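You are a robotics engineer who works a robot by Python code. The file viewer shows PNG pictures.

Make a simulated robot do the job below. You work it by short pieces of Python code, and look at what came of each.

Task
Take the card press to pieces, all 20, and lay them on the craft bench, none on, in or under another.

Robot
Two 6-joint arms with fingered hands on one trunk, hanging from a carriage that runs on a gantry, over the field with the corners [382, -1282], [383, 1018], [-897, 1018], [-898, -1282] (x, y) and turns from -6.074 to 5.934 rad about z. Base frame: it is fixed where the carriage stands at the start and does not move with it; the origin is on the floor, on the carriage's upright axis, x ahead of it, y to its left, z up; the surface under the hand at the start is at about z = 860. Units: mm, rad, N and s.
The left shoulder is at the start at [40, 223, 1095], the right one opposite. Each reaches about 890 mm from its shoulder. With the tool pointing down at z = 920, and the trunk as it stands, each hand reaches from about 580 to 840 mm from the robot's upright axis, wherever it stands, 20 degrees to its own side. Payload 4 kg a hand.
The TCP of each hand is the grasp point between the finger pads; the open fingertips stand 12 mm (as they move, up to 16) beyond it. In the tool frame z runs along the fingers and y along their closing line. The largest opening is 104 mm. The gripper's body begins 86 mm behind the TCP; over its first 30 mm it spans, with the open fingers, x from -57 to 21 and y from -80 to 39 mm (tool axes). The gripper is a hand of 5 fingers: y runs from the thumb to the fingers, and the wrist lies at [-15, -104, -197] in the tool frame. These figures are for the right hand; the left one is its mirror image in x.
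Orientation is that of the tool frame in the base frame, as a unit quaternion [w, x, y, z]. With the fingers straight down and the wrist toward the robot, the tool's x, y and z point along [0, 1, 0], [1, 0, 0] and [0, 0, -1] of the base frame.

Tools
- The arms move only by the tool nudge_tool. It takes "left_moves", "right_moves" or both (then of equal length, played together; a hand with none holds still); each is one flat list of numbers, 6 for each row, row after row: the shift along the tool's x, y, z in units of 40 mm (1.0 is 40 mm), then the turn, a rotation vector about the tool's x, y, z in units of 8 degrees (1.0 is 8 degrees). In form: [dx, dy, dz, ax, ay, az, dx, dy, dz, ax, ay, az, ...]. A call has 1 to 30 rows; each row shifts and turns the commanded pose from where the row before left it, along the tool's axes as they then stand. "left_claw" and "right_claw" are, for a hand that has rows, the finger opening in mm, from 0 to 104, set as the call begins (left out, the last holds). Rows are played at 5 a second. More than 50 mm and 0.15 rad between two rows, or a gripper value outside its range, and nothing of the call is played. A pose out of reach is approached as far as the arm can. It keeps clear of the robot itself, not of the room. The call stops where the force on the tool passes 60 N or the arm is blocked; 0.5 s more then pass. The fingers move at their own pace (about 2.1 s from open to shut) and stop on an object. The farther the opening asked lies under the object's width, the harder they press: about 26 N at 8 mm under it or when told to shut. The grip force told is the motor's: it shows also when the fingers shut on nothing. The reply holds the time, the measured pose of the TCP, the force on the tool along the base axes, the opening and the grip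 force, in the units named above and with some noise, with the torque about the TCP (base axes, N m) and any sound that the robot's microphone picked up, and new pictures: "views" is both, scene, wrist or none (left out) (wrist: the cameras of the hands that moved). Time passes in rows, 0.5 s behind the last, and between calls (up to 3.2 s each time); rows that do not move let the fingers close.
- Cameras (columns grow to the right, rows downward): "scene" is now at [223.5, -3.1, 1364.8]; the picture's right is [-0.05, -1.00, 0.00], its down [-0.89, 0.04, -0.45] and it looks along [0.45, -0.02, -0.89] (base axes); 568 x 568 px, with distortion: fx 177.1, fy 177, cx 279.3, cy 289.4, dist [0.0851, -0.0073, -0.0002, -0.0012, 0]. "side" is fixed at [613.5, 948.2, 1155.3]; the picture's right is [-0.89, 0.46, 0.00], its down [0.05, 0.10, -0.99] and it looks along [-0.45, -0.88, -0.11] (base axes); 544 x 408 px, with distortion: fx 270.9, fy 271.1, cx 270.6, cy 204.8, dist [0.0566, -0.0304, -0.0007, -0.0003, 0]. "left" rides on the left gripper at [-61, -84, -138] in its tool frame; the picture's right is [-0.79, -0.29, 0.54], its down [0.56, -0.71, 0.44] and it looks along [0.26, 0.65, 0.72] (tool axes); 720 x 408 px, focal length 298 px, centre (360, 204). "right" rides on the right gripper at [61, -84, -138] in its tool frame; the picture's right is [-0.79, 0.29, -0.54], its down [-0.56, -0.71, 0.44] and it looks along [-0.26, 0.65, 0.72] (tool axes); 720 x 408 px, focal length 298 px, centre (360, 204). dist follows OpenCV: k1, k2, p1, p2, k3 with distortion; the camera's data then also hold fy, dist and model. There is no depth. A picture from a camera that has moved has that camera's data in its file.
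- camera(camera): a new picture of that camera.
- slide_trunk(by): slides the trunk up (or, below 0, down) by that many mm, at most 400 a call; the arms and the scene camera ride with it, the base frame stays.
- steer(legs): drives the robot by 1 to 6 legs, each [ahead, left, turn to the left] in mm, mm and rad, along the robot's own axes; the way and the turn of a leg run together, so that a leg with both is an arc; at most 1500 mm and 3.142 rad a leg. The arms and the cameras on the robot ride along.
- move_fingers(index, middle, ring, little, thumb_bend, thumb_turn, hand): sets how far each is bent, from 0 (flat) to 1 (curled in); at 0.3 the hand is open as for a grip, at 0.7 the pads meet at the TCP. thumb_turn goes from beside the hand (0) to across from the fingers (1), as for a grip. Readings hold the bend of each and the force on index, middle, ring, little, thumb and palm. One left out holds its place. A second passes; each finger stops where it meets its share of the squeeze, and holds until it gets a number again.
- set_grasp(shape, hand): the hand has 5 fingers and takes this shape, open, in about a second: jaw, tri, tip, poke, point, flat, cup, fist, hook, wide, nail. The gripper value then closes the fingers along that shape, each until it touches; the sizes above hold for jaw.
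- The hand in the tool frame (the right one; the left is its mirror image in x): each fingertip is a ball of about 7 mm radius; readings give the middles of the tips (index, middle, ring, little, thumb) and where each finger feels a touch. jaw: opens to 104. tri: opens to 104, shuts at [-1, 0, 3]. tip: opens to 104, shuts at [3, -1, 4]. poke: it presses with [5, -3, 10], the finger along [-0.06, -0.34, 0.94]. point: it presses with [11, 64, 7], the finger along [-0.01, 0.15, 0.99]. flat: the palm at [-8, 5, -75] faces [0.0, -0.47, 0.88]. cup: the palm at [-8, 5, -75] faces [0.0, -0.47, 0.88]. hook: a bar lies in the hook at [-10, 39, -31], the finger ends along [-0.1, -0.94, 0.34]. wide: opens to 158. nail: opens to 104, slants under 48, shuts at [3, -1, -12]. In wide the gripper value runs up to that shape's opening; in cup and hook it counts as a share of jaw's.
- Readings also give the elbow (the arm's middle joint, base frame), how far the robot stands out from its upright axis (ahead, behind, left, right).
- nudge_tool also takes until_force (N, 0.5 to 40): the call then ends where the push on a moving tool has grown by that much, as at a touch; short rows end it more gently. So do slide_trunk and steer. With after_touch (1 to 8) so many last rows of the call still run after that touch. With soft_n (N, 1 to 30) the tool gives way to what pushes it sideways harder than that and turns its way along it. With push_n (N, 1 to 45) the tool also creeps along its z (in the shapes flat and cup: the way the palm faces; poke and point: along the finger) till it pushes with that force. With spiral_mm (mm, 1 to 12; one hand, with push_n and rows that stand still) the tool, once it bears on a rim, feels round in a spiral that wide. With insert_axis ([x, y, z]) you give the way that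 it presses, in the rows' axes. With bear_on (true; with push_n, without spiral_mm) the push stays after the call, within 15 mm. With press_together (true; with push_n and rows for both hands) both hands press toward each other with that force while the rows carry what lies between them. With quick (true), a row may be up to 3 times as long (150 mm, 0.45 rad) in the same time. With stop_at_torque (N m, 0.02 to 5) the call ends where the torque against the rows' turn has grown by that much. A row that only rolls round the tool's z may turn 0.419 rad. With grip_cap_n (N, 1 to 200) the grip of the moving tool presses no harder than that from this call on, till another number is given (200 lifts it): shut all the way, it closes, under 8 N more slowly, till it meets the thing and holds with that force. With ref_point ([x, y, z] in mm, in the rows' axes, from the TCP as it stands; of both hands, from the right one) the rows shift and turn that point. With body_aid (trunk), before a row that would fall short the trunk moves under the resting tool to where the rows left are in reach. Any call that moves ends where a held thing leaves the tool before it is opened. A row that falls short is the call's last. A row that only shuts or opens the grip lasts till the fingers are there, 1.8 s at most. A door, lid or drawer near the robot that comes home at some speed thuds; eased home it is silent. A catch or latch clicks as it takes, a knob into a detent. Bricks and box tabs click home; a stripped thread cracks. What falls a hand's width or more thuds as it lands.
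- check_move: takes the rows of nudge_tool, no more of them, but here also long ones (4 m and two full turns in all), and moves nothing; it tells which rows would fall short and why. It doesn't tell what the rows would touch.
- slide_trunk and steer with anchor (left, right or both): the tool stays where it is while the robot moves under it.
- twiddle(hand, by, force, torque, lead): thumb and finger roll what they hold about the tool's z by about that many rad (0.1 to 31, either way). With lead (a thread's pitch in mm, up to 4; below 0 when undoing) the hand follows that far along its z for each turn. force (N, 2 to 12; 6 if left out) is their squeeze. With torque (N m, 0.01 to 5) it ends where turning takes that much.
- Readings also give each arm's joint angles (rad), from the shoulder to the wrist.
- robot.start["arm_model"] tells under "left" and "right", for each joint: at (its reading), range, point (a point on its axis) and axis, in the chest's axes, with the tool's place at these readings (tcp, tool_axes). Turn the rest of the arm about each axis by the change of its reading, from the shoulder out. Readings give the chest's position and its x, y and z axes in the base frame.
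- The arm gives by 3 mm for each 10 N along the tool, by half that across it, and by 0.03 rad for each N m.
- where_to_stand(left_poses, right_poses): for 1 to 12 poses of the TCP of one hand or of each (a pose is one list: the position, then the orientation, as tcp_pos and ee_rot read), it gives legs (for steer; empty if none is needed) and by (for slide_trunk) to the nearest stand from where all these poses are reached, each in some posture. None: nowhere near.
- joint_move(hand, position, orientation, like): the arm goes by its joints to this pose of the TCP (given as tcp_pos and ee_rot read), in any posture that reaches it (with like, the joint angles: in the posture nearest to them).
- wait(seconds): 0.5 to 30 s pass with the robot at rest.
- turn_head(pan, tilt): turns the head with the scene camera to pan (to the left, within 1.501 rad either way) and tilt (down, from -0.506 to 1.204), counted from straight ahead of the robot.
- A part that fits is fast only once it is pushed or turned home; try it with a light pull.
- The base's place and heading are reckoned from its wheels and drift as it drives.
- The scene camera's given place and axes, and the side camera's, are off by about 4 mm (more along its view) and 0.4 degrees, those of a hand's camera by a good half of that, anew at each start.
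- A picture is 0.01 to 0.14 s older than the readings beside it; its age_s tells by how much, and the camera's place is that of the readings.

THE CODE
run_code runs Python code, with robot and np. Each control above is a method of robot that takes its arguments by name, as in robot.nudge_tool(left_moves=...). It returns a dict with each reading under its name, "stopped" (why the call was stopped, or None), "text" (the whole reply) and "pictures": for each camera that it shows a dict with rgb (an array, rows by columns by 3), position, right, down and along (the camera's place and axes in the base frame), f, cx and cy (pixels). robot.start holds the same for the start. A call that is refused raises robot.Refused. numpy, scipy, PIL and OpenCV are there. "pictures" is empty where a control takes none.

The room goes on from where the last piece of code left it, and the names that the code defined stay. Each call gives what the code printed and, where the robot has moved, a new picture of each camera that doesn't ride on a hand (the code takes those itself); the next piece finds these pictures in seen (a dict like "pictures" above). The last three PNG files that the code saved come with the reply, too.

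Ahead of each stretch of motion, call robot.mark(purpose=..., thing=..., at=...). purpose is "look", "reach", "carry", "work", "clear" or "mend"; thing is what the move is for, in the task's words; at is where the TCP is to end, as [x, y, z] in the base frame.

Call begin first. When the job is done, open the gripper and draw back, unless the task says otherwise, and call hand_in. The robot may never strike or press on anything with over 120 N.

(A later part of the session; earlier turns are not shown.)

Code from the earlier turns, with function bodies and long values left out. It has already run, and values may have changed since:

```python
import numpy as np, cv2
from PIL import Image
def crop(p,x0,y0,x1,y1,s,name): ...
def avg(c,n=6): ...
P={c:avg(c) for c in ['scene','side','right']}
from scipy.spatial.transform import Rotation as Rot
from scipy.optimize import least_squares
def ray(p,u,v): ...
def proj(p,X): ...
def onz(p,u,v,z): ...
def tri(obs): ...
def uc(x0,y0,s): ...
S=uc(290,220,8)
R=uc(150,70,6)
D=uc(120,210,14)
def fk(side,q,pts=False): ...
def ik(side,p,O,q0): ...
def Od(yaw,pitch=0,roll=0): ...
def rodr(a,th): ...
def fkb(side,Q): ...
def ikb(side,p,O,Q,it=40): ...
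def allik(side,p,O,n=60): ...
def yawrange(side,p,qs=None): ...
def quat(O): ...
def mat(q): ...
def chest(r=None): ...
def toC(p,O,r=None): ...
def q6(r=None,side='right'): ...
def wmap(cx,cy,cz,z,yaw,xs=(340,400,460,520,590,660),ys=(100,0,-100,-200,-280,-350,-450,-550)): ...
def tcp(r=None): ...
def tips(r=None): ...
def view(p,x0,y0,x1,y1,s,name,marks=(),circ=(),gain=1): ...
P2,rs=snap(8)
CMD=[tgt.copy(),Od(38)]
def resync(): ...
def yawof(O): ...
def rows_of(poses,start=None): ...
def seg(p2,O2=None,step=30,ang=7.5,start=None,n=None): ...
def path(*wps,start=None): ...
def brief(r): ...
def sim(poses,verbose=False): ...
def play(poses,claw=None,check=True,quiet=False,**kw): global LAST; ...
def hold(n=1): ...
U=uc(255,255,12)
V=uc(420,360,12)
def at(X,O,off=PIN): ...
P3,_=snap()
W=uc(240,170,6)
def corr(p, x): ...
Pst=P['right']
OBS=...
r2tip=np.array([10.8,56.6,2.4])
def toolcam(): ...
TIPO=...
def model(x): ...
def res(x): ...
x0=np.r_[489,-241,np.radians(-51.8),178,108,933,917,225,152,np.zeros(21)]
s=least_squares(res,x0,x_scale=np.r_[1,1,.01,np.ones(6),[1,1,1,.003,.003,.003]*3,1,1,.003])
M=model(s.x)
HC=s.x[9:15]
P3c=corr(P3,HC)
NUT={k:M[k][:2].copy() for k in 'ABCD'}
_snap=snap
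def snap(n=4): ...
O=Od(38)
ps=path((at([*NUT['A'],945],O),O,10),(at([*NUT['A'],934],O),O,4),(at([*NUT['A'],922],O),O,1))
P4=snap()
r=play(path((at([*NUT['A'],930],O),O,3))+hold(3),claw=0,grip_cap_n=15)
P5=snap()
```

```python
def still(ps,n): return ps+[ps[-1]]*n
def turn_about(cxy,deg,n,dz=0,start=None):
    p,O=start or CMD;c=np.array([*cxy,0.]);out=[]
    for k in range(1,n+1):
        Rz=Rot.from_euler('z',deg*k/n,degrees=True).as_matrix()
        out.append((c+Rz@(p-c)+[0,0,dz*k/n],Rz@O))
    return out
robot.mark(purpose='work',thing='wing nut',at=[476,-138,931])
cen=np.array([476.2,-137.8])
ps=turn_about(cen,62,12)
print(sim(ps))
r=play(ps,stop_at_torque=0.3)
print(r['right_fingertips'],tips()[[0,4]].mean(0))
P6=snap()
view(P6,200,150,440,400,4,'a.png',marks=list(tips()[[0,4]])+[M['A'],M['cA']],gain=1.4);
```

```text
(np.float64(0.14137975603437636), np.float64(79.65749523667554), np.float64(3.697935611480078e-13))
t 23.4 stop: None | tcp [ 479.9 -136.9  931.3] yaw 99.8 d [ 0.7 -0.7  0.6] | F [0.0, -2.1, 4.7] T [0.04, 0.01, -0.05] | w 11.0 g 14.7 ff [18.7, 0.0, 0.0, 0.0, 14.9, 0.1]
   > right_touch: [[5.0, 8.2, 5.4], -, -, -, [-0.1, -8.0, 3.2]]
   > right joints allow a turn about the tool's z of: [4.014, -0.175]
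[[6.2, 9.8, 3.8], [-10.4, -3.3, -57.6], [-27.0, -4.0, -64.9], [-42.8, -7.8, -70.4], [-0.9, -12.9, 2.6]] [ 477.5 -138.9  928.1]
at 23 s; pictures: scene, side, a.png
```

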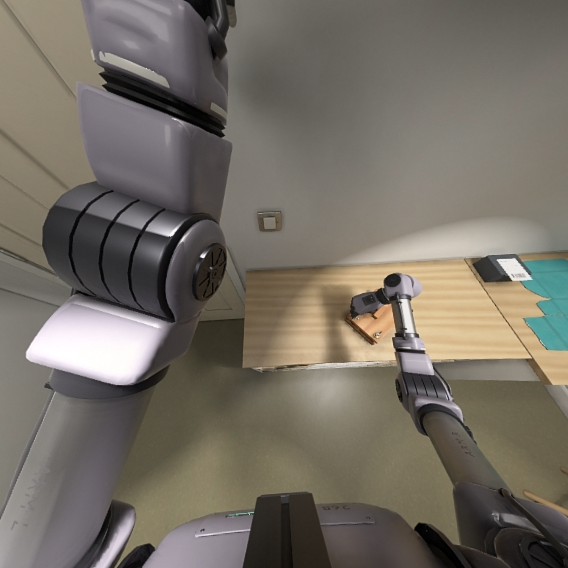

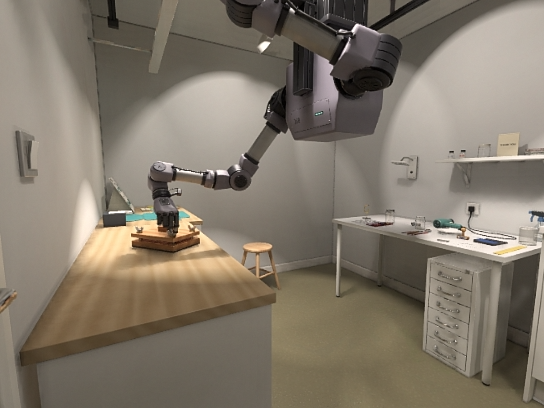

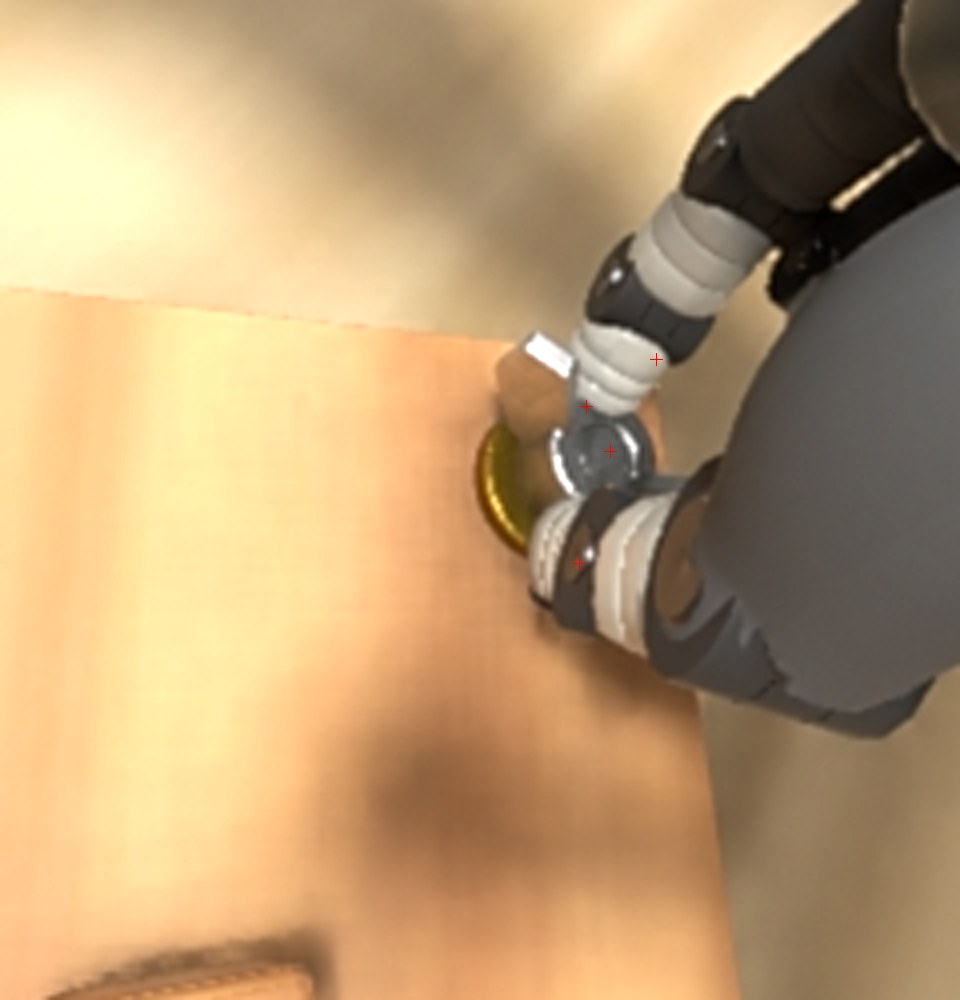

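```python
def onplane(p,u,v,X0,n):
    o,d=ray(p,u,v); return o+d*((X0-o)@n)/(d@n)
G=uc(260,170,7)
a=np.array([np.cos(-.904),np.sin(-.904),0]);b=np.array([-a[1],a[0],0])
A0=np.array([476.1,-137.6,0])
for nm,uv in dict(top_in=(570,520),top_out=(492,478),outer=(437,512),low=(470,612),root=(560,600)).items():
    X=onplane(P5,*G(*uv),A0-b*2,b);print(nm,((X-A0)@a).round(1),X[2].round(1))
def outline(im,p,x0,y0,s,pts,col=(0,255,255)):
    pts=np.array(pts,float);pp=np.concatenate([np.linspace(pts[i],pts[(i+1)%len(pts)],20) for i in range(len(pts))])
    ok=((pp-p['position'])@p['along'])>20
    uv=(proj(p,pp[ok])-[x0,y0]+.5)*s-.5
    for u,v in uv: cv2.circle(im,(int(u),int(v)),1,col,-1)
    return im
im=view(P6,0,0,720,408,2,None)
outline(im,P6,0,0,2,[M[k] for k in ['cA','cB','cC','cD']]);Image.fromarray(im).save('a.png')
```

```text
top_in -13.7 948.5
top_out -20.1 947.5
outer -20.5 939.7
low -11.9 929.8
root -8.4 938.5
at 23 s; pictures: a.png
```

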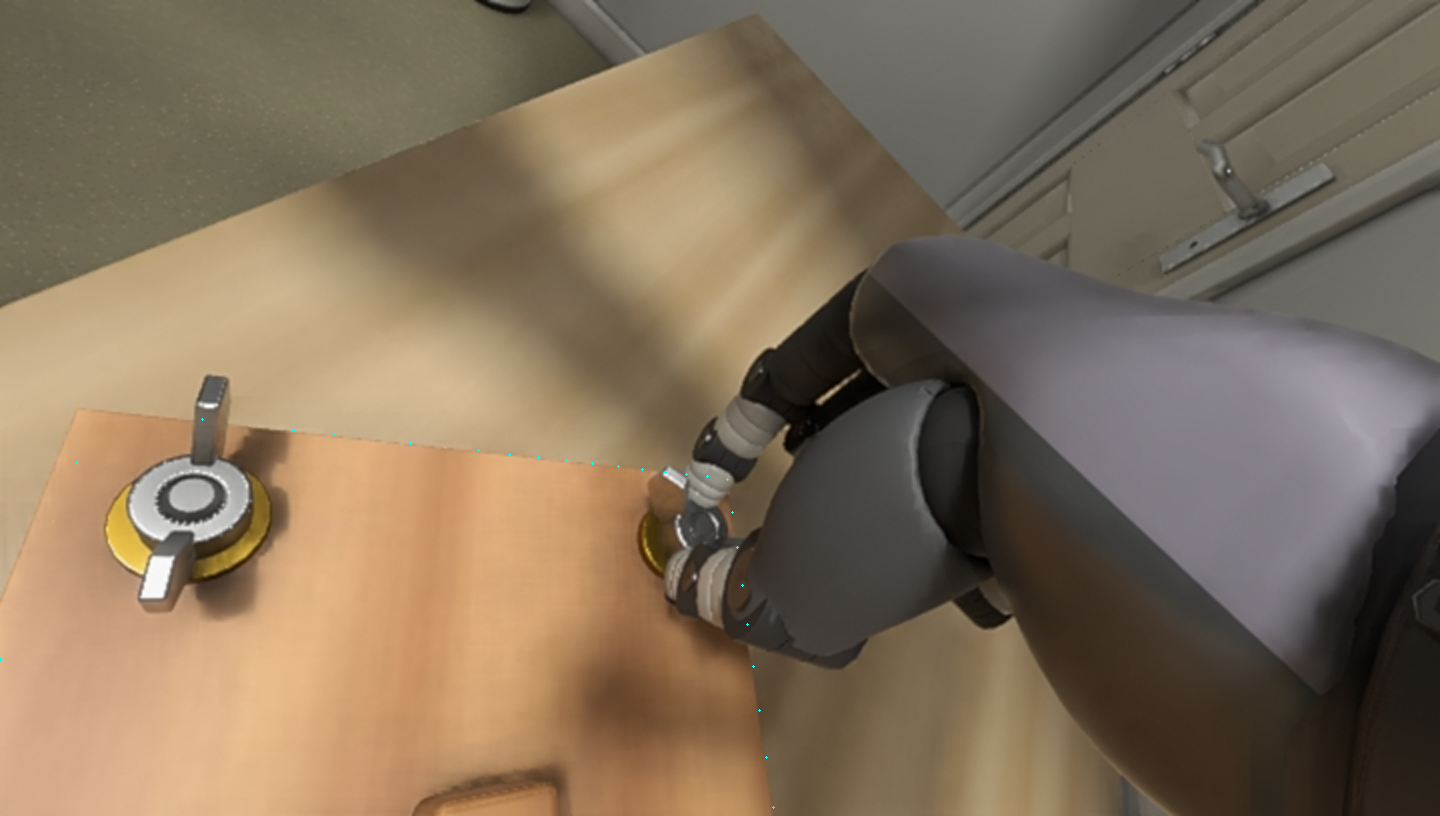

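```python
def uncorr(p):
    B2=np.array([p['right'],p['down'],p['along']]).T
    B=B2@Rot.from_rotvec(HC[3:6]).as_matrix().T
    q=dict(p);q['position']=p['position']-B@HC[:3];q['right'],q['down'],q['along']=B.T;return q
H=uc(0,0,2);G4=uc(200,150,4)
RAW={'P0':Pst,'P2':P2,'P3':P3,'P4':uncorr(P4),'P5':uncorr(P5),'P6':uncorr(P6)}
OBS+=[('P4','A',G(657,640)),('P4','cA',G(436,365)),('P5','A',G(642,638)),('P5','cA',G(425,357)),('P6','A',G4(603,452)),('P6','D',H(191,494)),('P6','cD',H(78,408))]
def res(x):
    M=model(x);h=x[9:15];sd=x[15:21];sc=x[21:27];dr=x[27:30]
    cams={k:corr(v,h) for k,v in RAW.items()};o=[]
    for i,k in enumerate(RAW):
        e=x[30+3*i:33+3*i];cams[k]['position']=cams[k]['position']+e;o+=list(e/.5)
    cams.update({'side':corr(P['side'],sd),'sc':corr(P['scene'],sc)})
    for c,k,uv in OBS:
        X=M[k]
        if c in('P0','sc','side'): X=X+[dr[0]-dr[2]*X[1],dr[1]+dr[2]*X[0],0]
        o+=list((proj(cams[c],X)[0]+0-np.array(uv))/.5)
    for c,X,uv,s in TIPO: o+=list((proj(cams[c],X)[0]-np.array(uv))/s)
    o+=list(h/[1.8,1.8,2.5,.003,.003,.003])+list(sd/[3,3,5,.005,.005,.005])+list(sc/[3,3,5,.005,.005,.005])+list(dr/[2,2,.003])+[(x[6]-919.3)/1.]
    return np.array(o)
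s=least_squares(res,np.r_[s.x[:30],np.zeros(18)],x_scale=np.r_[1,1,.01,np.ones(6),[1,1,1,.003,.003,.003]*3,1,1,.003,np.ones(18)])
np.set_printoptions(precision=3)
print(s.x[:9],np.degrees(s.x[2]),'\n',s.x[9:15],s.cost)
print(np.sqrt(np.diag(np.linalg.inv(s.jac.T@s.jac)))[:15])
np.set_printoptions(precision=1)
M=model(s.x);print(M);HC=s.x[9:15];NUT={k:M[k][:2].copy() for k in 'ABCD'}
IDXO=np.array([7.6,26.6,4.0])
def circle(c,phi0,deg,z0,z1,yaw0,yaw1=None,rad=16.5,dphi=30,nyaw=None):
    n=int(np.ceil(deg/dphi-1e-6));out=[];yaw1=yaw0 if yaw1 is None else yaw1
    for k in range(0,n+1):
        ph=np.radians(phi0+deg*k/n);O=Od(yaw0+(yaw1-yaw0)*min(1,k/(nyaw or n)))
        out.append((at([c[0]+rad*np.cos(ph),c[1]+rad*np.sin(ph),z0+(z1-z0)*k/n],O,IDXO),O))
    return out
if np.linalg.norm(NUT['A']-cen)<2.5:
    ps=[(CMD[0]+[0,0,0],CMD[1]),(CMD[0]+[0,0,4],CMD[1])]+circle(NUT['A'],112,390,938.5,939.5,100,45,nyaw=8)
    r=play(ps,claw=40,until_force=6)
    P7=snap()
    view(P7,260,130,440,310,5,'a.png',marks=list(tips()[[0,4]])+[M['A']],gain=1.4);
```

```text
[ 488.712 -240.399   -0.903  176.157  107.755  935.922  919.845  219.337  152.121] -51.74426904090406 
 [ 2.324  0.026  0.793  0.002  0.003 -0.001] 17.245360831836496
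[0.637 0.627 0.003 0.741 0.563 0.764 0.76  0.887 0.748 0.599 0.597 1.005 0.002 0.002 0.002]
{'A': array([ 476.5, -137.9,  935.9]), 'cA': array([ 480.5, -107.2,  919.8]), 'B': array([ 585.6, -276.2,  935.9]), 'cB': array([ 616.3, -279.4,  919.8]), 'C': array([ 500.9, -342.9,  935.9]), 'cC': array([ 496.9, -373.6,  919.8]), 'D': array([ 391.9, -204.6,  935.9]), 'cD': array([ 361.1, -201.4,  919.8])}
t 31.0 stop: None | tcp [ 450.4 -150.8  944.9] yaw 45.3 d [0.4 1.1 1.4] | F [1.8, 1.6, -0.6] T [0.02, 0.01, -0.03] | w 41.8 g 0.0 ff [2.2, 0.0, 0.1, 0.0, 0.0, 0.1]
   > right_touch: [[5.9, 22.4, 4.4], -, -, -, -]
   > right joints allow a turn about the tool's z of: [2.967, -1.047]
at 31 s; pictures: scene, side, a.png
```

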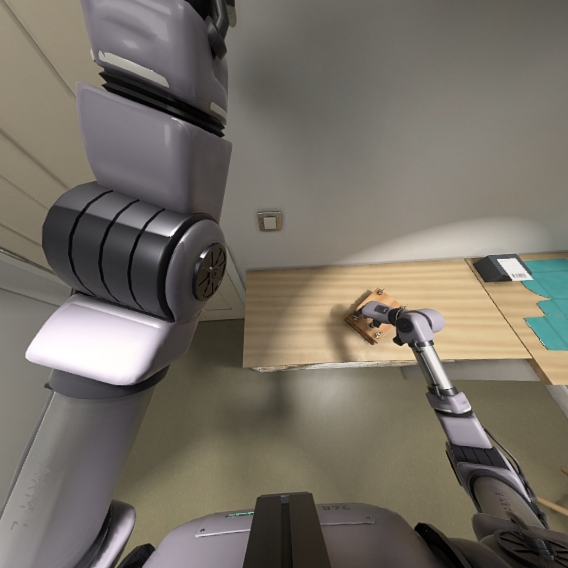

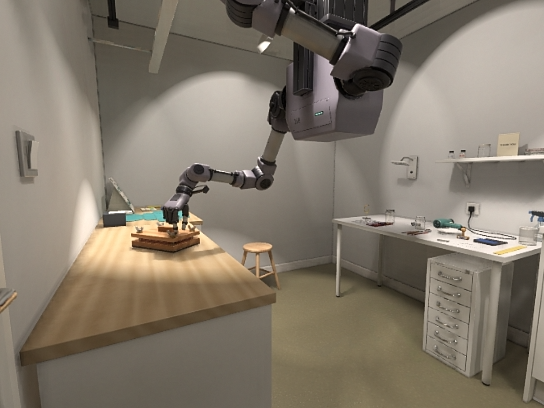

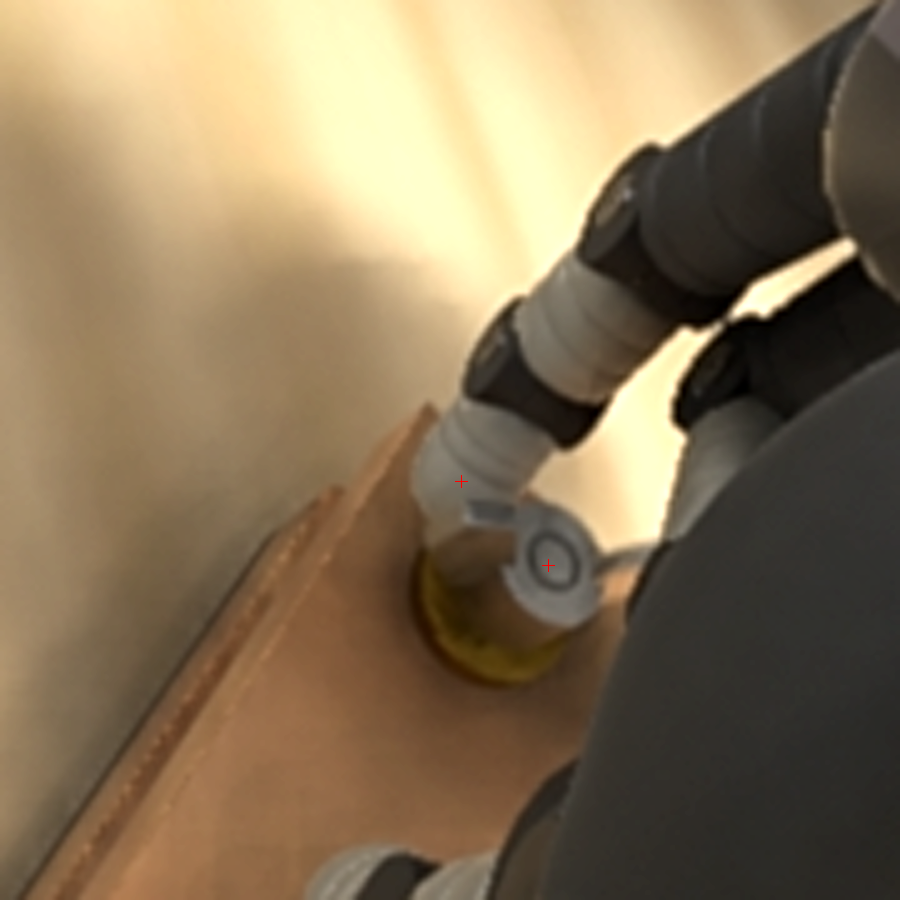

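```python
def nutview(p,k,name,zs=(),s=10,gain=1.5,h=42,extra=()):
    c=np.array([*NUT[k],932.]);u,v=proj(p,c)[0].round().astype(int)
    x0,y0=max(0,u-h),max(0,v-h)
    im=view(p,x0,y0,u+h,v+h,s,None,marks=[M['c'+k],*extra],circ=[([*NUT[k],920],12)]+[([*NUT[k],z],8.3) for z in zs],gain=gain)
    if name: Image.fromarray(im).save(name)
    return im,uc(x0,y0,s)
ps=circle(NUT['A'],142,720,939.5,942,45)[1:]
r=play(ps)
P8=snap()
i0,_=nutview(P6 if 0 else corr(RAW['P5'],HC),'A',None,[934]);i1,_=nutview(P7,'A',None,[936]);i2,_=nutview(P8,'A',None,[938.5])
Image.fromarray(np.hstack([i1,i2])).save('a.png');Image.fromarray(i0).save('b.png')
```

```text
t 36.5 stop: None | tcp [ 449.6 -152.5  945.2] yaw 45.3 d [-0.4 -0.6 -0.8] | F [0.8, 1.4, -1.1] T [0.01, -0.03, -0.02] | w 44.3 g 0.0 ff [2.3, 0.0, 0.0, 0.0, 0.1, 0.0]
   > right_touch: [[5.9, 23.7, 3.8], -, -, -, -]
   > right joints allow a turn about the tool's z of: [2.967, -1.047]
at 37 s; pictures: scene, side, a.png, b.png
```

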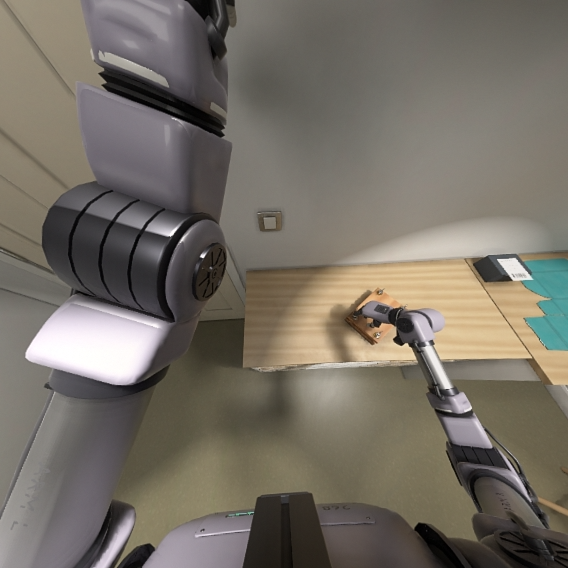

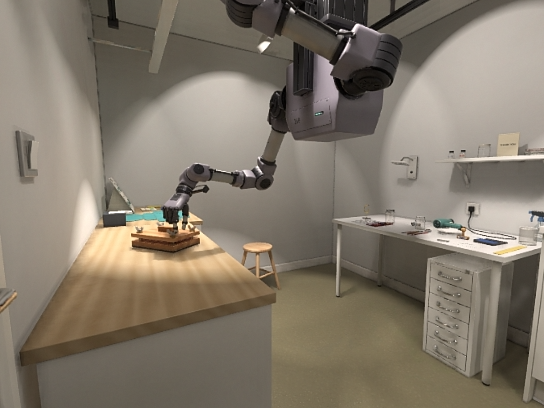

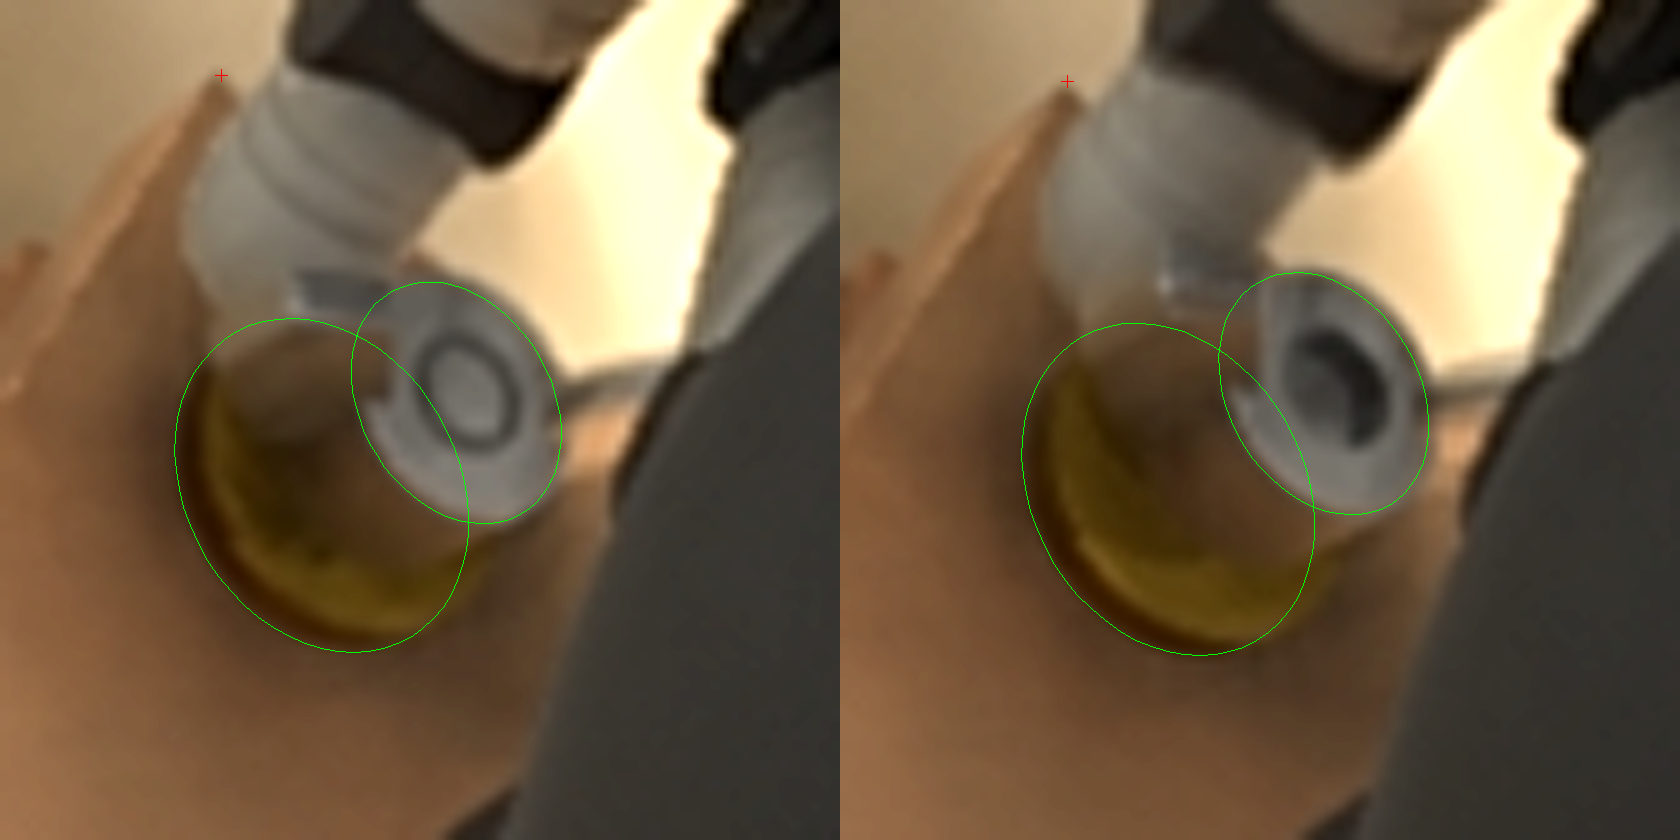

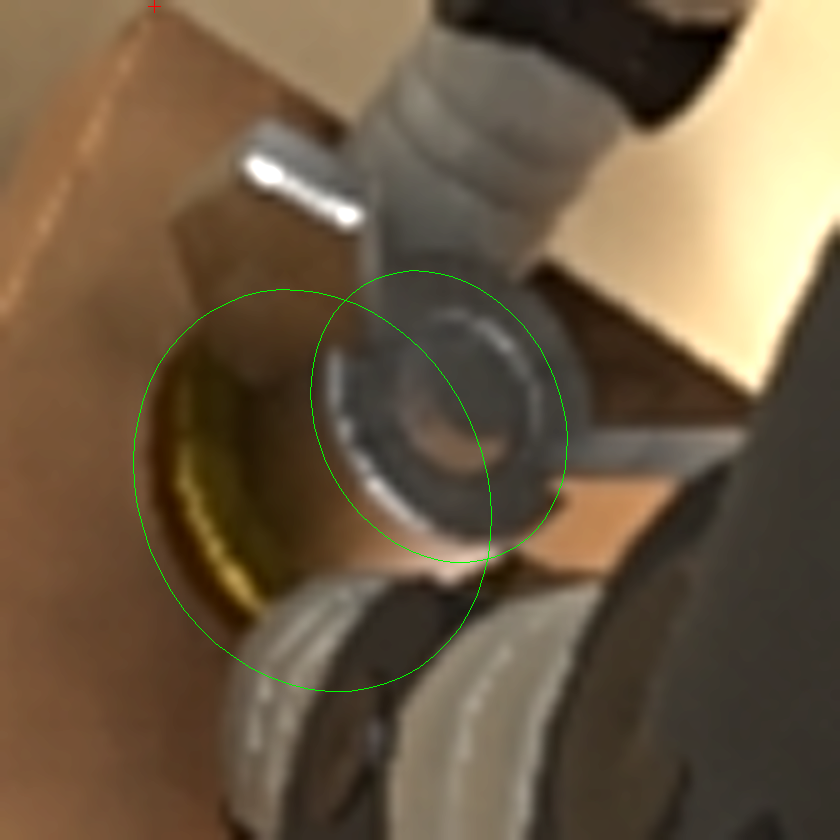

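```python
r=play(circle(NUT['A'],142,720,942,944.5,45)[1:])
P9=snap()
if r['right_finger forces'][0]>1 and not r['stopped']:
    r=play(circle(NUT['A'],142,720,944.5,947,45)[1:])
P10=snap()
i1,_=nutview(P9,'A',None,[941.2]);i2,_=nutview(P10,'A',None,[943.7])
Image.fromarray(np.hstack([i1,i2])).save('a.png')
```

```text
t 42.3 stop: None | tcp [ 448.  -152.5  946.6] yaw 45.3 d [-2.  -0.6 -1.9] | F [0.0, -0.7, 0.7] T [0.01, 0.0, 0.0] | w 40.8 g 0.0 ff [0.0, 0.0, 0.0, 0.1, 0.0, 0.1]
   > right joints allow a turn about the tool's z of: [2.967, -1.047]
at 42 s; pictures: scene, side, a.png
```

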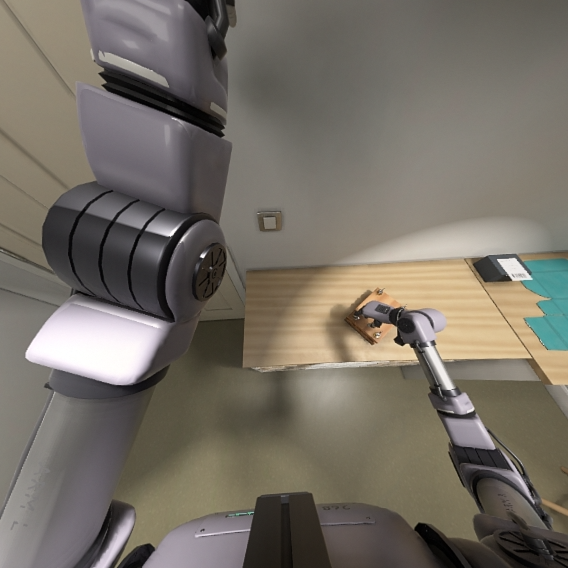

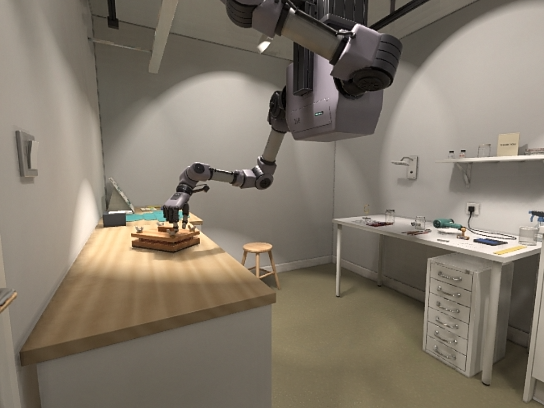

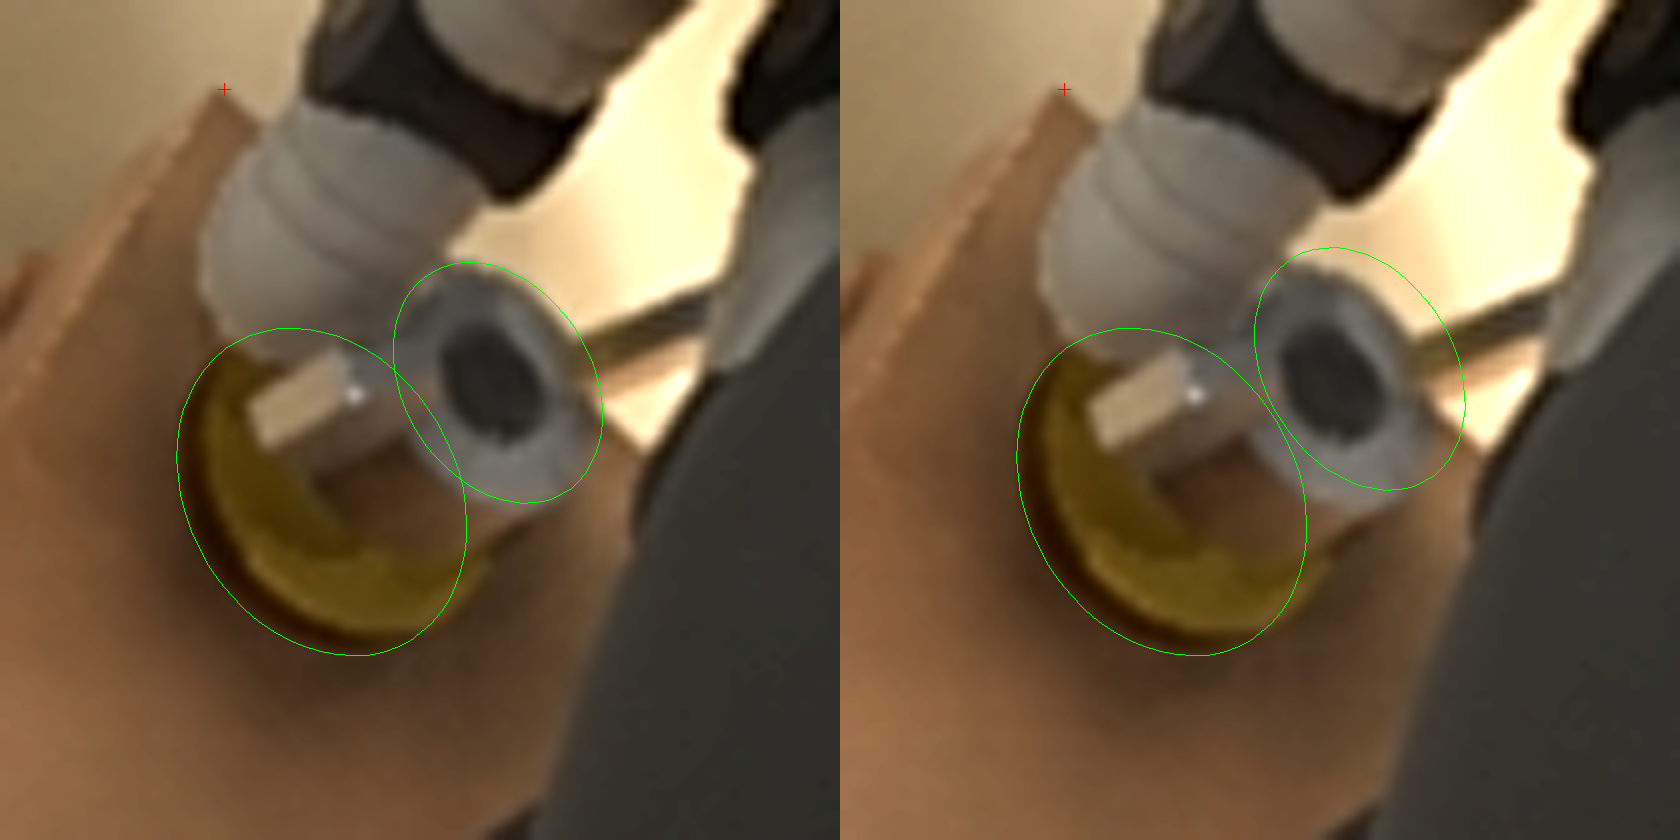

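```python
_,N=nutview(P10,'A',None)
X=onz(P10,*N(350,375),953.5);print(X,np.degrees(np.arctan2(*(X[:2]-NUT['A'])[::-1])),np.linalg.norm(X[:2]-NUT['A']))
robot.mark(purpose='reach',thing='wing nut',at=[*NUT['A'],938])
O=Od(68)
ps=path((at([*NUT['A'],940],O),O,12),(at([*NUT['A'],934.5],O),O,6))
r=play(ps)
r=play(hold(5),claw=0,grip_cap_n=10)
print(r['right_fingertips'],tips()[[0,4]].mean(0))
robot.mark(purpose='carry',thing='wing nut',at=[340,-60,872])
r=play(path((CMD[0]+[0,0,6],None,2),(CMD[0]+[0,0,18],None,4)),until_force=4)
P11=snap()
nutview(P11,'A','a.png',h=60,s=7);
```

```text
[ 455.  -138.3  953.5] -178.85391118190606 21.484875004261006
t 43.6 stop: None | tcp [ 479.6 -138.3  935.6] yaw 68.2 d [-0.1  0.3 -2.4] | F [1.1, 1.0, 0.8] T [-0.01, 0.01, 0.0] | w 40.8 g 0.1 ff [0.0, 0.1, 0.0, 0.1, 0.0, 0.0]
   > right joints allow a turn about the tool's z of: [3.491, -0.698]
t 46.5 stop: None | tcp [ 479.5 -138.5  935.6] yaw 68.2 d [-0.2  0.1 -2.4] | F [-1.2, 0.9, -0.1] T [0.04, -0.02, -0.01] | w 12.3 g 9.9 ff [9.4, 0.1, 0.0, 0.1, 8.5, 0.1]
   > right_mean force: [-0.5, 0.69, 0.1]
   > right_touch: [[4.6, 7.0, 4.5], -, -, -, [0.0, -7.3, 2.0]]
   > right joints allow a turn about the tool's z of: [3.491, -0.698]
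[[6.4, 11.3, 3.8], [-10.6, -3.3, -57.9], [-27.0, -6.2, -64.6], [-43.0, -7.9, -69.3], [-0.5, -13.1, 1.8]] [ 476.4 -138.3  932.8]
t 48.8 stop: None | tcp [ 480.4 -138.8  955.4] yaw 68.2 d [ 0.7 -0.2 -0.6] | F [0.5, 0.5, -1.0] T [0.02, 0.01, 0.01] | w 12.6 g 10.6 ff [9.1, 0.0, 0.0, 0.0, 9.2, 0.1]
   > right_touch: [[5.6, 7.0, 4.0], -, -, -, [1.1, -8.0, 2.7]]
   > right joints allow a turn about the tool's z of: [3.316, -0.698]
at 49 s; pictures: scene, side, a.png
```

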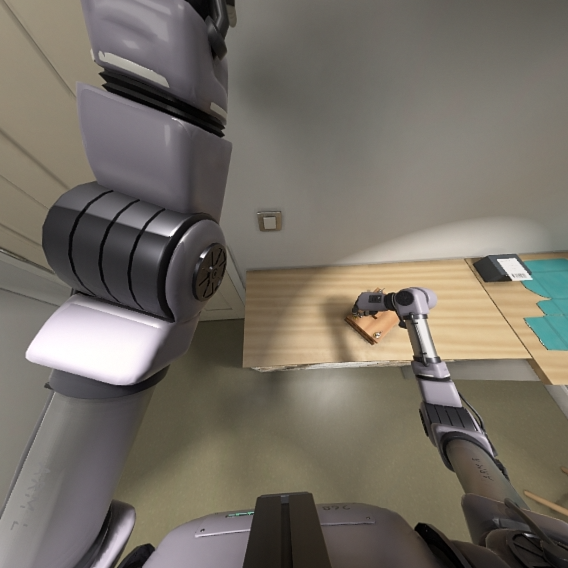

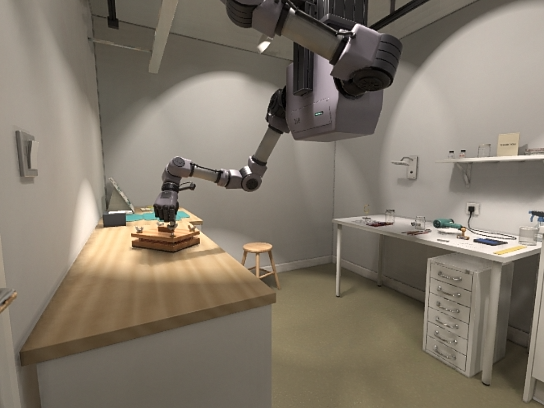

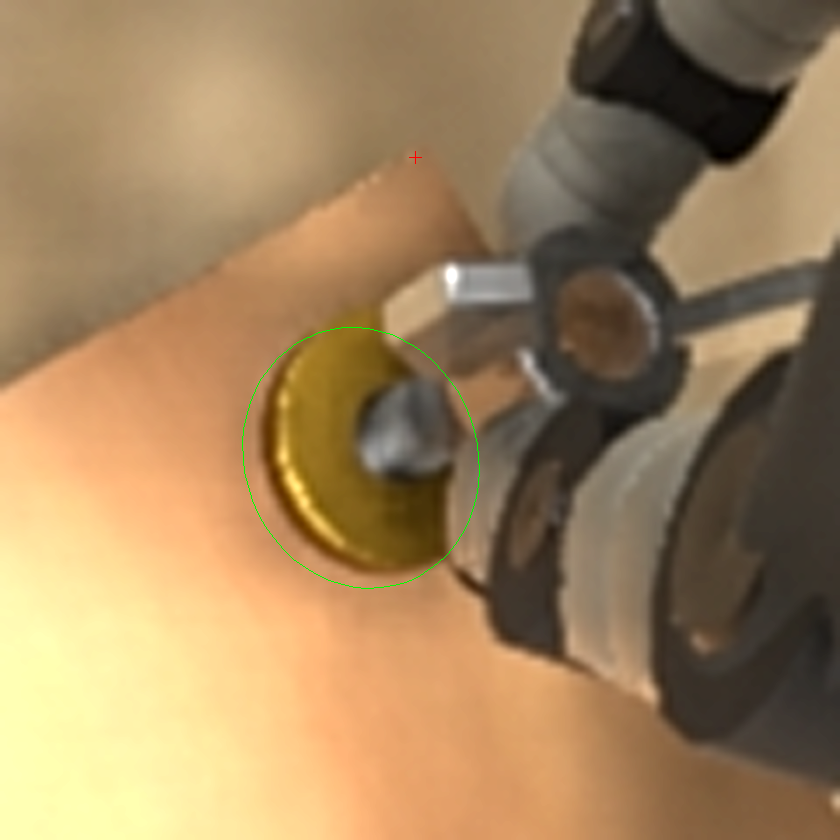

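```python
def blend(k=.5):
    p,O=tcp(); CMD[0]=CMD[0]+k*(p-CMD[0])
def arc(p2,O2,top,step=32,ang=7.5,start=None,lift=None):
    """smooth path: cubic bezier rising to about 'top' and coming down vertically on p2"""
    p,O=start or CMD;p2=np.array(p2,float)
    c1=np.array([*(p[:2]+.0*(p2[:2]-p[:2])),max(top,p[2])]);c2=np.array([*p2[:2],max(top,p2[2])])
    t=np.linspace(0,1,200)[:,None]
    B=(1-t)**3*p+3*(1-t)**2*t*c1+3*(1-t)*t**2*c2+t**3*p2
    L=np.r_[0,np.cumsum(np.linalg.norm(np.diff(B,axis=0),axis=1))]
    rv=Rot.from_matrix(O2@O.T).as_rotvec()
    n=max(2,int(np.ceil(max(L[-1]/step*1.2,np.degrees(np.linalg.norm(rv))/ang*1.2))))
    out=[]
    for k in range(1,n+1):
        u=k/n;u=u-.2*np.sin(2*np.pi*u)/(2*np.pi)
        out.append((np.array([np.interp(u*L[-1],L,B[:,i]) for i in range(3)]),Rot.from_rotvec(rv*u).as_matrix()@O))
    return out
SPOT_N=[(512,42),(454,42),(396,42),(338,42)]
O=Od(48)
robot.mark(purpose='carry',thing='wing nut',at=[*SPOT_N[0],871])
ps=arc(at([*SPOT_N[0],880],O),O,975)
print(sim(ps),[p.round() for p,_ in ps])
r=play(ps);blend()
r=play(path((at([*SPOT_N[0],872],O),O,4),(at([*SPOT_N[0],858],O),O,1.2)),until_force=2)
print(tips()[[0,4]])
P12=snap();view(P12,260,170,420,330,5,'a.png',gain=1.4);
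```

```text
(np.float64(0.33802881019806547), np.float64(92.60953540911242), np.float64(1.0196696839227137e-12)) [array([ 483., -122.,  964.]), array([ 487., -100.,  966.]), array([492., -74., 965.]), array([498., -46., 961.]), array([503., -18., 952.]), array([508.,   7., 940.]), array([512.,  26., 923.]), array([514.,  37., 904.]), array([515.,  40., 884.])]
t 51.2 stop: None | tcp [513.8  40.5 880.9] yaw 48.3 d [-1.   0.3 -2.6] | F [0.3, 0.8, -0.2] T [-0.01, -0.01, -0.03] | w 12.8 g 10.0 ff [9.7, 0.1, 0.2, 0.0, 9.8, 0.0]
   > right_touch: [[5.7, 6.9, 4.1], -, -, -, [-0.5, -8.9, 2.7]]
   > right joints allow a turn about the tool's z of: [0.524, -1.92]
t 53.2 stop: stopped in row 7 (right hand): the force on the tool changed by as much as was asked; the commanded pose now lies on the row's line, as far along as the tool got | tcp [514.1  40.1 873.2] yaw 48.3 d [-0.7 -0.1 11.7] | F [-0.3, -0.1, 0.7] T [0.02, -0.01, 0.01] | w 12.2 g 9.8 ff [9.8, 0.1, 0.0, 0.0, 9.8, 0.0]
   > right_touch: [[5.2, 6.7, 4.2], -, -, -, [1.1, -8.9, 2.6]]
   > right joints allow a turn about the tool's z of: [0.524, -1.745]
   > stopped in row 7 (right hand): the force on the tool changed by as much as was asked; the commanded pose now lies on the row's line, as far along as the tool got
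[[516.8  52.8 869.4]
 [504.6  30.1 870.5]]
at 53 s; pictures: scene, side, a.png
```

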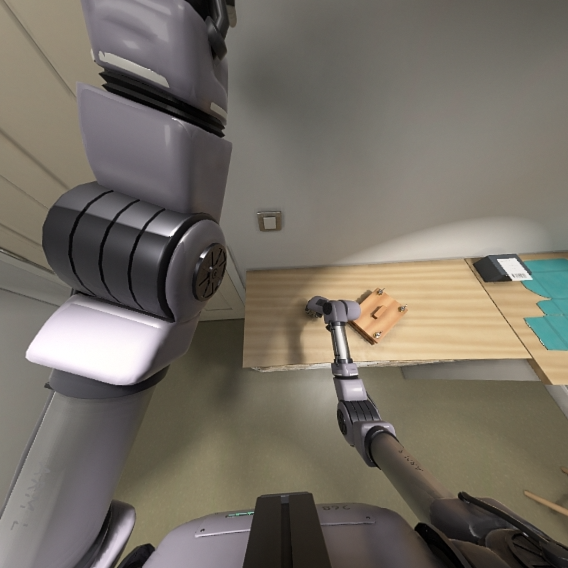

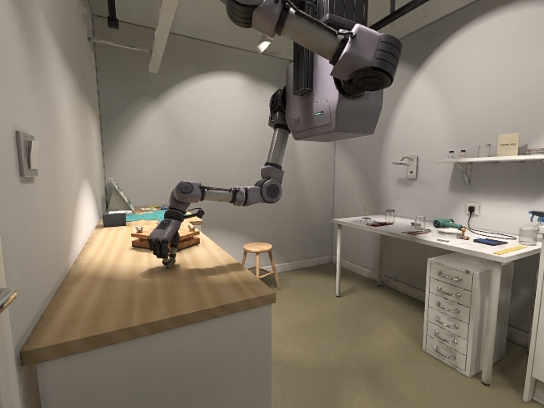

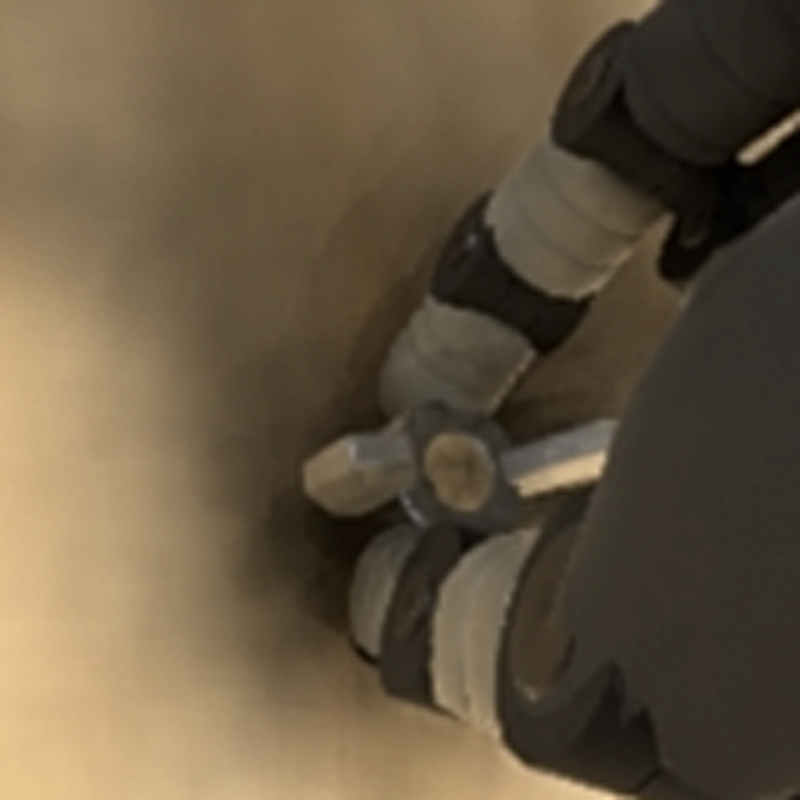

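```python
def via(pts,O2=None,rad=35,step=36,ang=7.5,start=None,u0=0.,u1=1.,ease=.35):
    p,O=start or CMD;O2=O if O2 is None else O2
    Pn=[np.array(p,float)]+[np.array(x,float) for x in pts]
    B=[Pn[0]]
    for i in range(1,len(Pn)-1):
        a,b,c=Pn[i-1:i+2];l1=np.linalg.norm(b-a);l2=np.linalg.norm(c-b)
        r1=min(rad,l1*(.5 if i>1 else .8));r2=min(rad,l2*(.5 if i<len(Pn)-2 else .8))
        s0=b+(a-b)/max(l1,1e-9)*r1;s1=b+(c-b)/max(l2,1e-9)*r2
        for t in np.linspace(0,1,15): B.append((1-t)**2*s0+2*t*(1-t)*b+t*t*s1)
    B.append(Pn[-1]);B=np.array(B)
    L=np.r_[0,np.cumsum(np.linalg.norm(np.diff(B,axis=0),axis=1)+1e-9)]
    rv=Rot.from_matrix(O2@O.T).as_rotvec()
    n=max(2,int(np.ceil((1+ease)*max(L[-1]/(step*1.25),np.degrees(np.linalg.norm(rv))/(u1-u0)/(ang*1.1)))))
    out=[]
    for k in range(1,n+1):
        u=k/n;u=u-ease*np.sin(2*np.pi*u)/(2*np.pi)
        w=np.clip((u-u0)/(u1-u0),0,1)
        out.append((np.array([np.interp(u*L[-1],L,B[:,i]) for i in range(3)]),Rot.from_rotvec(rv*w).as_matrix()@O))
    return out
def qat(p,O):
    c=[o for o in allik('right',*toC(p,O)) if o[0][4]<0 and o[0][1]<1.6 and abs(o[0][3])<2.2]
    return c
def yr(xy,z,y0=30):
    c=qat(at([*xy,z],Od(y0)),Od(y0))
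    if not c: return None
    q0=max(c,key=lambda o:o[1])[0][None];res=[]
    for d in(-5,5):
        q=q0;y=y0
        while abs(y)<150:
            q2,e,mg,sv=ikb('right',*toC(at([*xy,z],Od(y+d)),Od(y+d)),q,12)
            if e[0]>.5 or mg[0]<.08 or sv[0]<30: break
            q=q2;y+=d
        res.append(y)
    return res
for k in 'BCD': print(k,yr(NUT[k],928),yr(NUT[k],965))
robot.mark(purpose='clear',thing='wing nut',at=[514,40,930])
r=play(hold(2),claw=40,quiet=True)
robot.mark(purpose='reach',thing='far wing nut',at=[*NUT['B'],932])
O=Od(-5)
ps=via([[*CMD[0][:2],985],at([*NUT['B'],982],O),at([*NUT['B'],962],O)],O,rad=60,u0=.15)
print(sim(ps),len(ps))
r=play(ps);blend()
P13=snap();nutview(P13,'B','a.png',[935],h=50,s=8);
```

```text
B [-110, 45] [-120, 50]
C [-140, 55] [-150, 65]
D [-115, 110] [-100, 110]
(np.float64(0.32788795195145515), np.float64(91.85799450869773), np.float64(5.744313765104889e-13)) 13
t 58.2 stop: None | tcp [ 586.2 -281.8  964.6] yaw -5.2 d [ 0.4 -2.3 -0.9] | F [-0.1, 0.2, -1.0] T [0.0, 0.02, -0.02] | w 38.7 g 0.0 ff [0.0, 0.0, 0.1, 0.0, 0.1, 0.1]
   > right joints allow a turn about the tool's z of: [1.92, -1.047]
at 58 s; pictures: scene, side, a.png
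```

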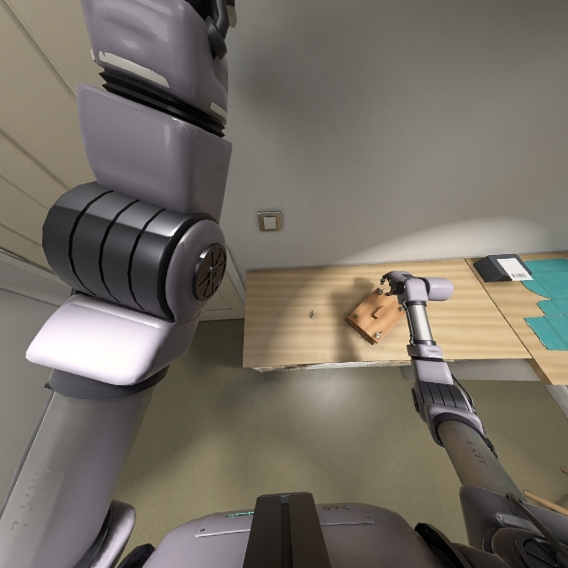

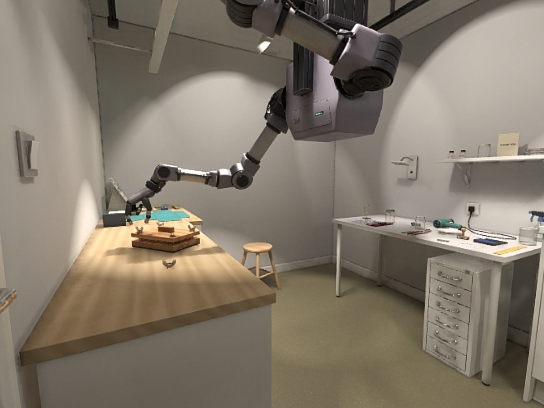

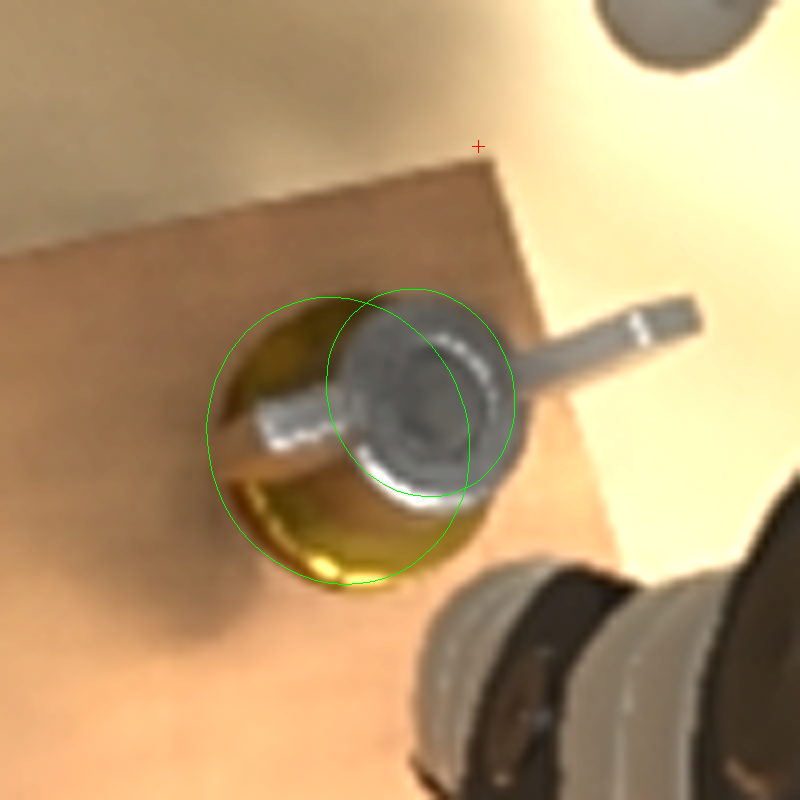

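```python
_,N=nutview(P13,'B',None,h=50,s=8)
X=onz(P13,*N(435,401),935);print(X,NUT['B']);NUT['B']=X[:2]
def loosen(k,y0,dy):
    O=Od(y0)
    robot.mark(purpose='reach',thing='wing nut',at=[*NUT[k],933])
    r=play(still(path((at([*NUT[k],940],O),O,12),(at([*NUT[k],930],O),O,5)),1),until_force=None) if 0 else play(path((at([*NUT[k],940],O),O,12),(at([*NUT[k],930],O),O,5)))
    blend()
    r=play(hold(1),claw=0,grip_cap_n=15)
    c=tips()[[0,4]].mean(0);print('pinch centre',c,r['right_fingertips'][0],r['right_fingertips'][4])
    robot.mark(purpose='work',thing='wing nut',at=[*NUT[k],945])
    r=play(turn_about(NUT[k],dy,int(np.ceil(dy/6.5))),stop_at_torque=.3)
    print('centre',tips()[[0,4]].mean(0))
    return r
r=loosen('B',-5,46)
P14=snap();nutview(P14,'B','a.png',[935],h=50,s=8);
```

```text
[ 585.2 -277.5  935. ] [ 585.6 -276.2]
t 59.4 stop: None | tcp [ 585.9 -279.3  933.1] yaw -5.1 d [ 0.4  1.5 -0.4] | F [0.7, 0.0, -0.2] T [0.01, 0.0, -0.02] | w 38.7 g 0.0 ff [0.0, 0.1, 0.0, 0.0, 0.1, 0.0]
   > right joints allow a turn about the tool's z of: [1.92, -0.873]
t 61.3 stop: None | tcp [ 586.9 -280.   934.5] yaw -5.3 d [1.2 0.1 1.2] | F [2.2, 0.5, -0.1] T [-0.02, -0.08, -0.08] | w 9.3 g 15.4 ff [14.8, 0.0, 0.0, 0.1, 12.2, 0.0]
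   > right_mean force: [0.96, 0.29, 0.15]
   > right_touch: [[4.5, 6.1, 4.5], -, -, -, [1.5, -9.6, 2.0]]
   > right joints allow a turn about the tool's z of: [1.92, -0.873]
pinch centre [ 585.5 -276.7  931. ] [7.2, 10.5, 4.9] [-0.9, -13.9, 2.0]
t 63.3 stop: None | tcp [ 588.2 -277.9  933. ] yaw 40.8 d [ 0.8  1.1 -0.3] | F [2.6, 2.0, 0.6] T [0.0, -0.01, -0.04] | w 9.2 g 14.7 ff [16.5, 0.0, 0.0, 0.0, 13.0, 0.0]
   > right_touch: [[4.8, 6.1, 5.9], -, -, -, [1.2, -9.3, 1.4]]
   > right joints allow a turn about the tool's z of: [2.618, -0.175]
centre [ 584.6 -277.4  929.6]
at 63 s; pictures: scene, side, a.png
```

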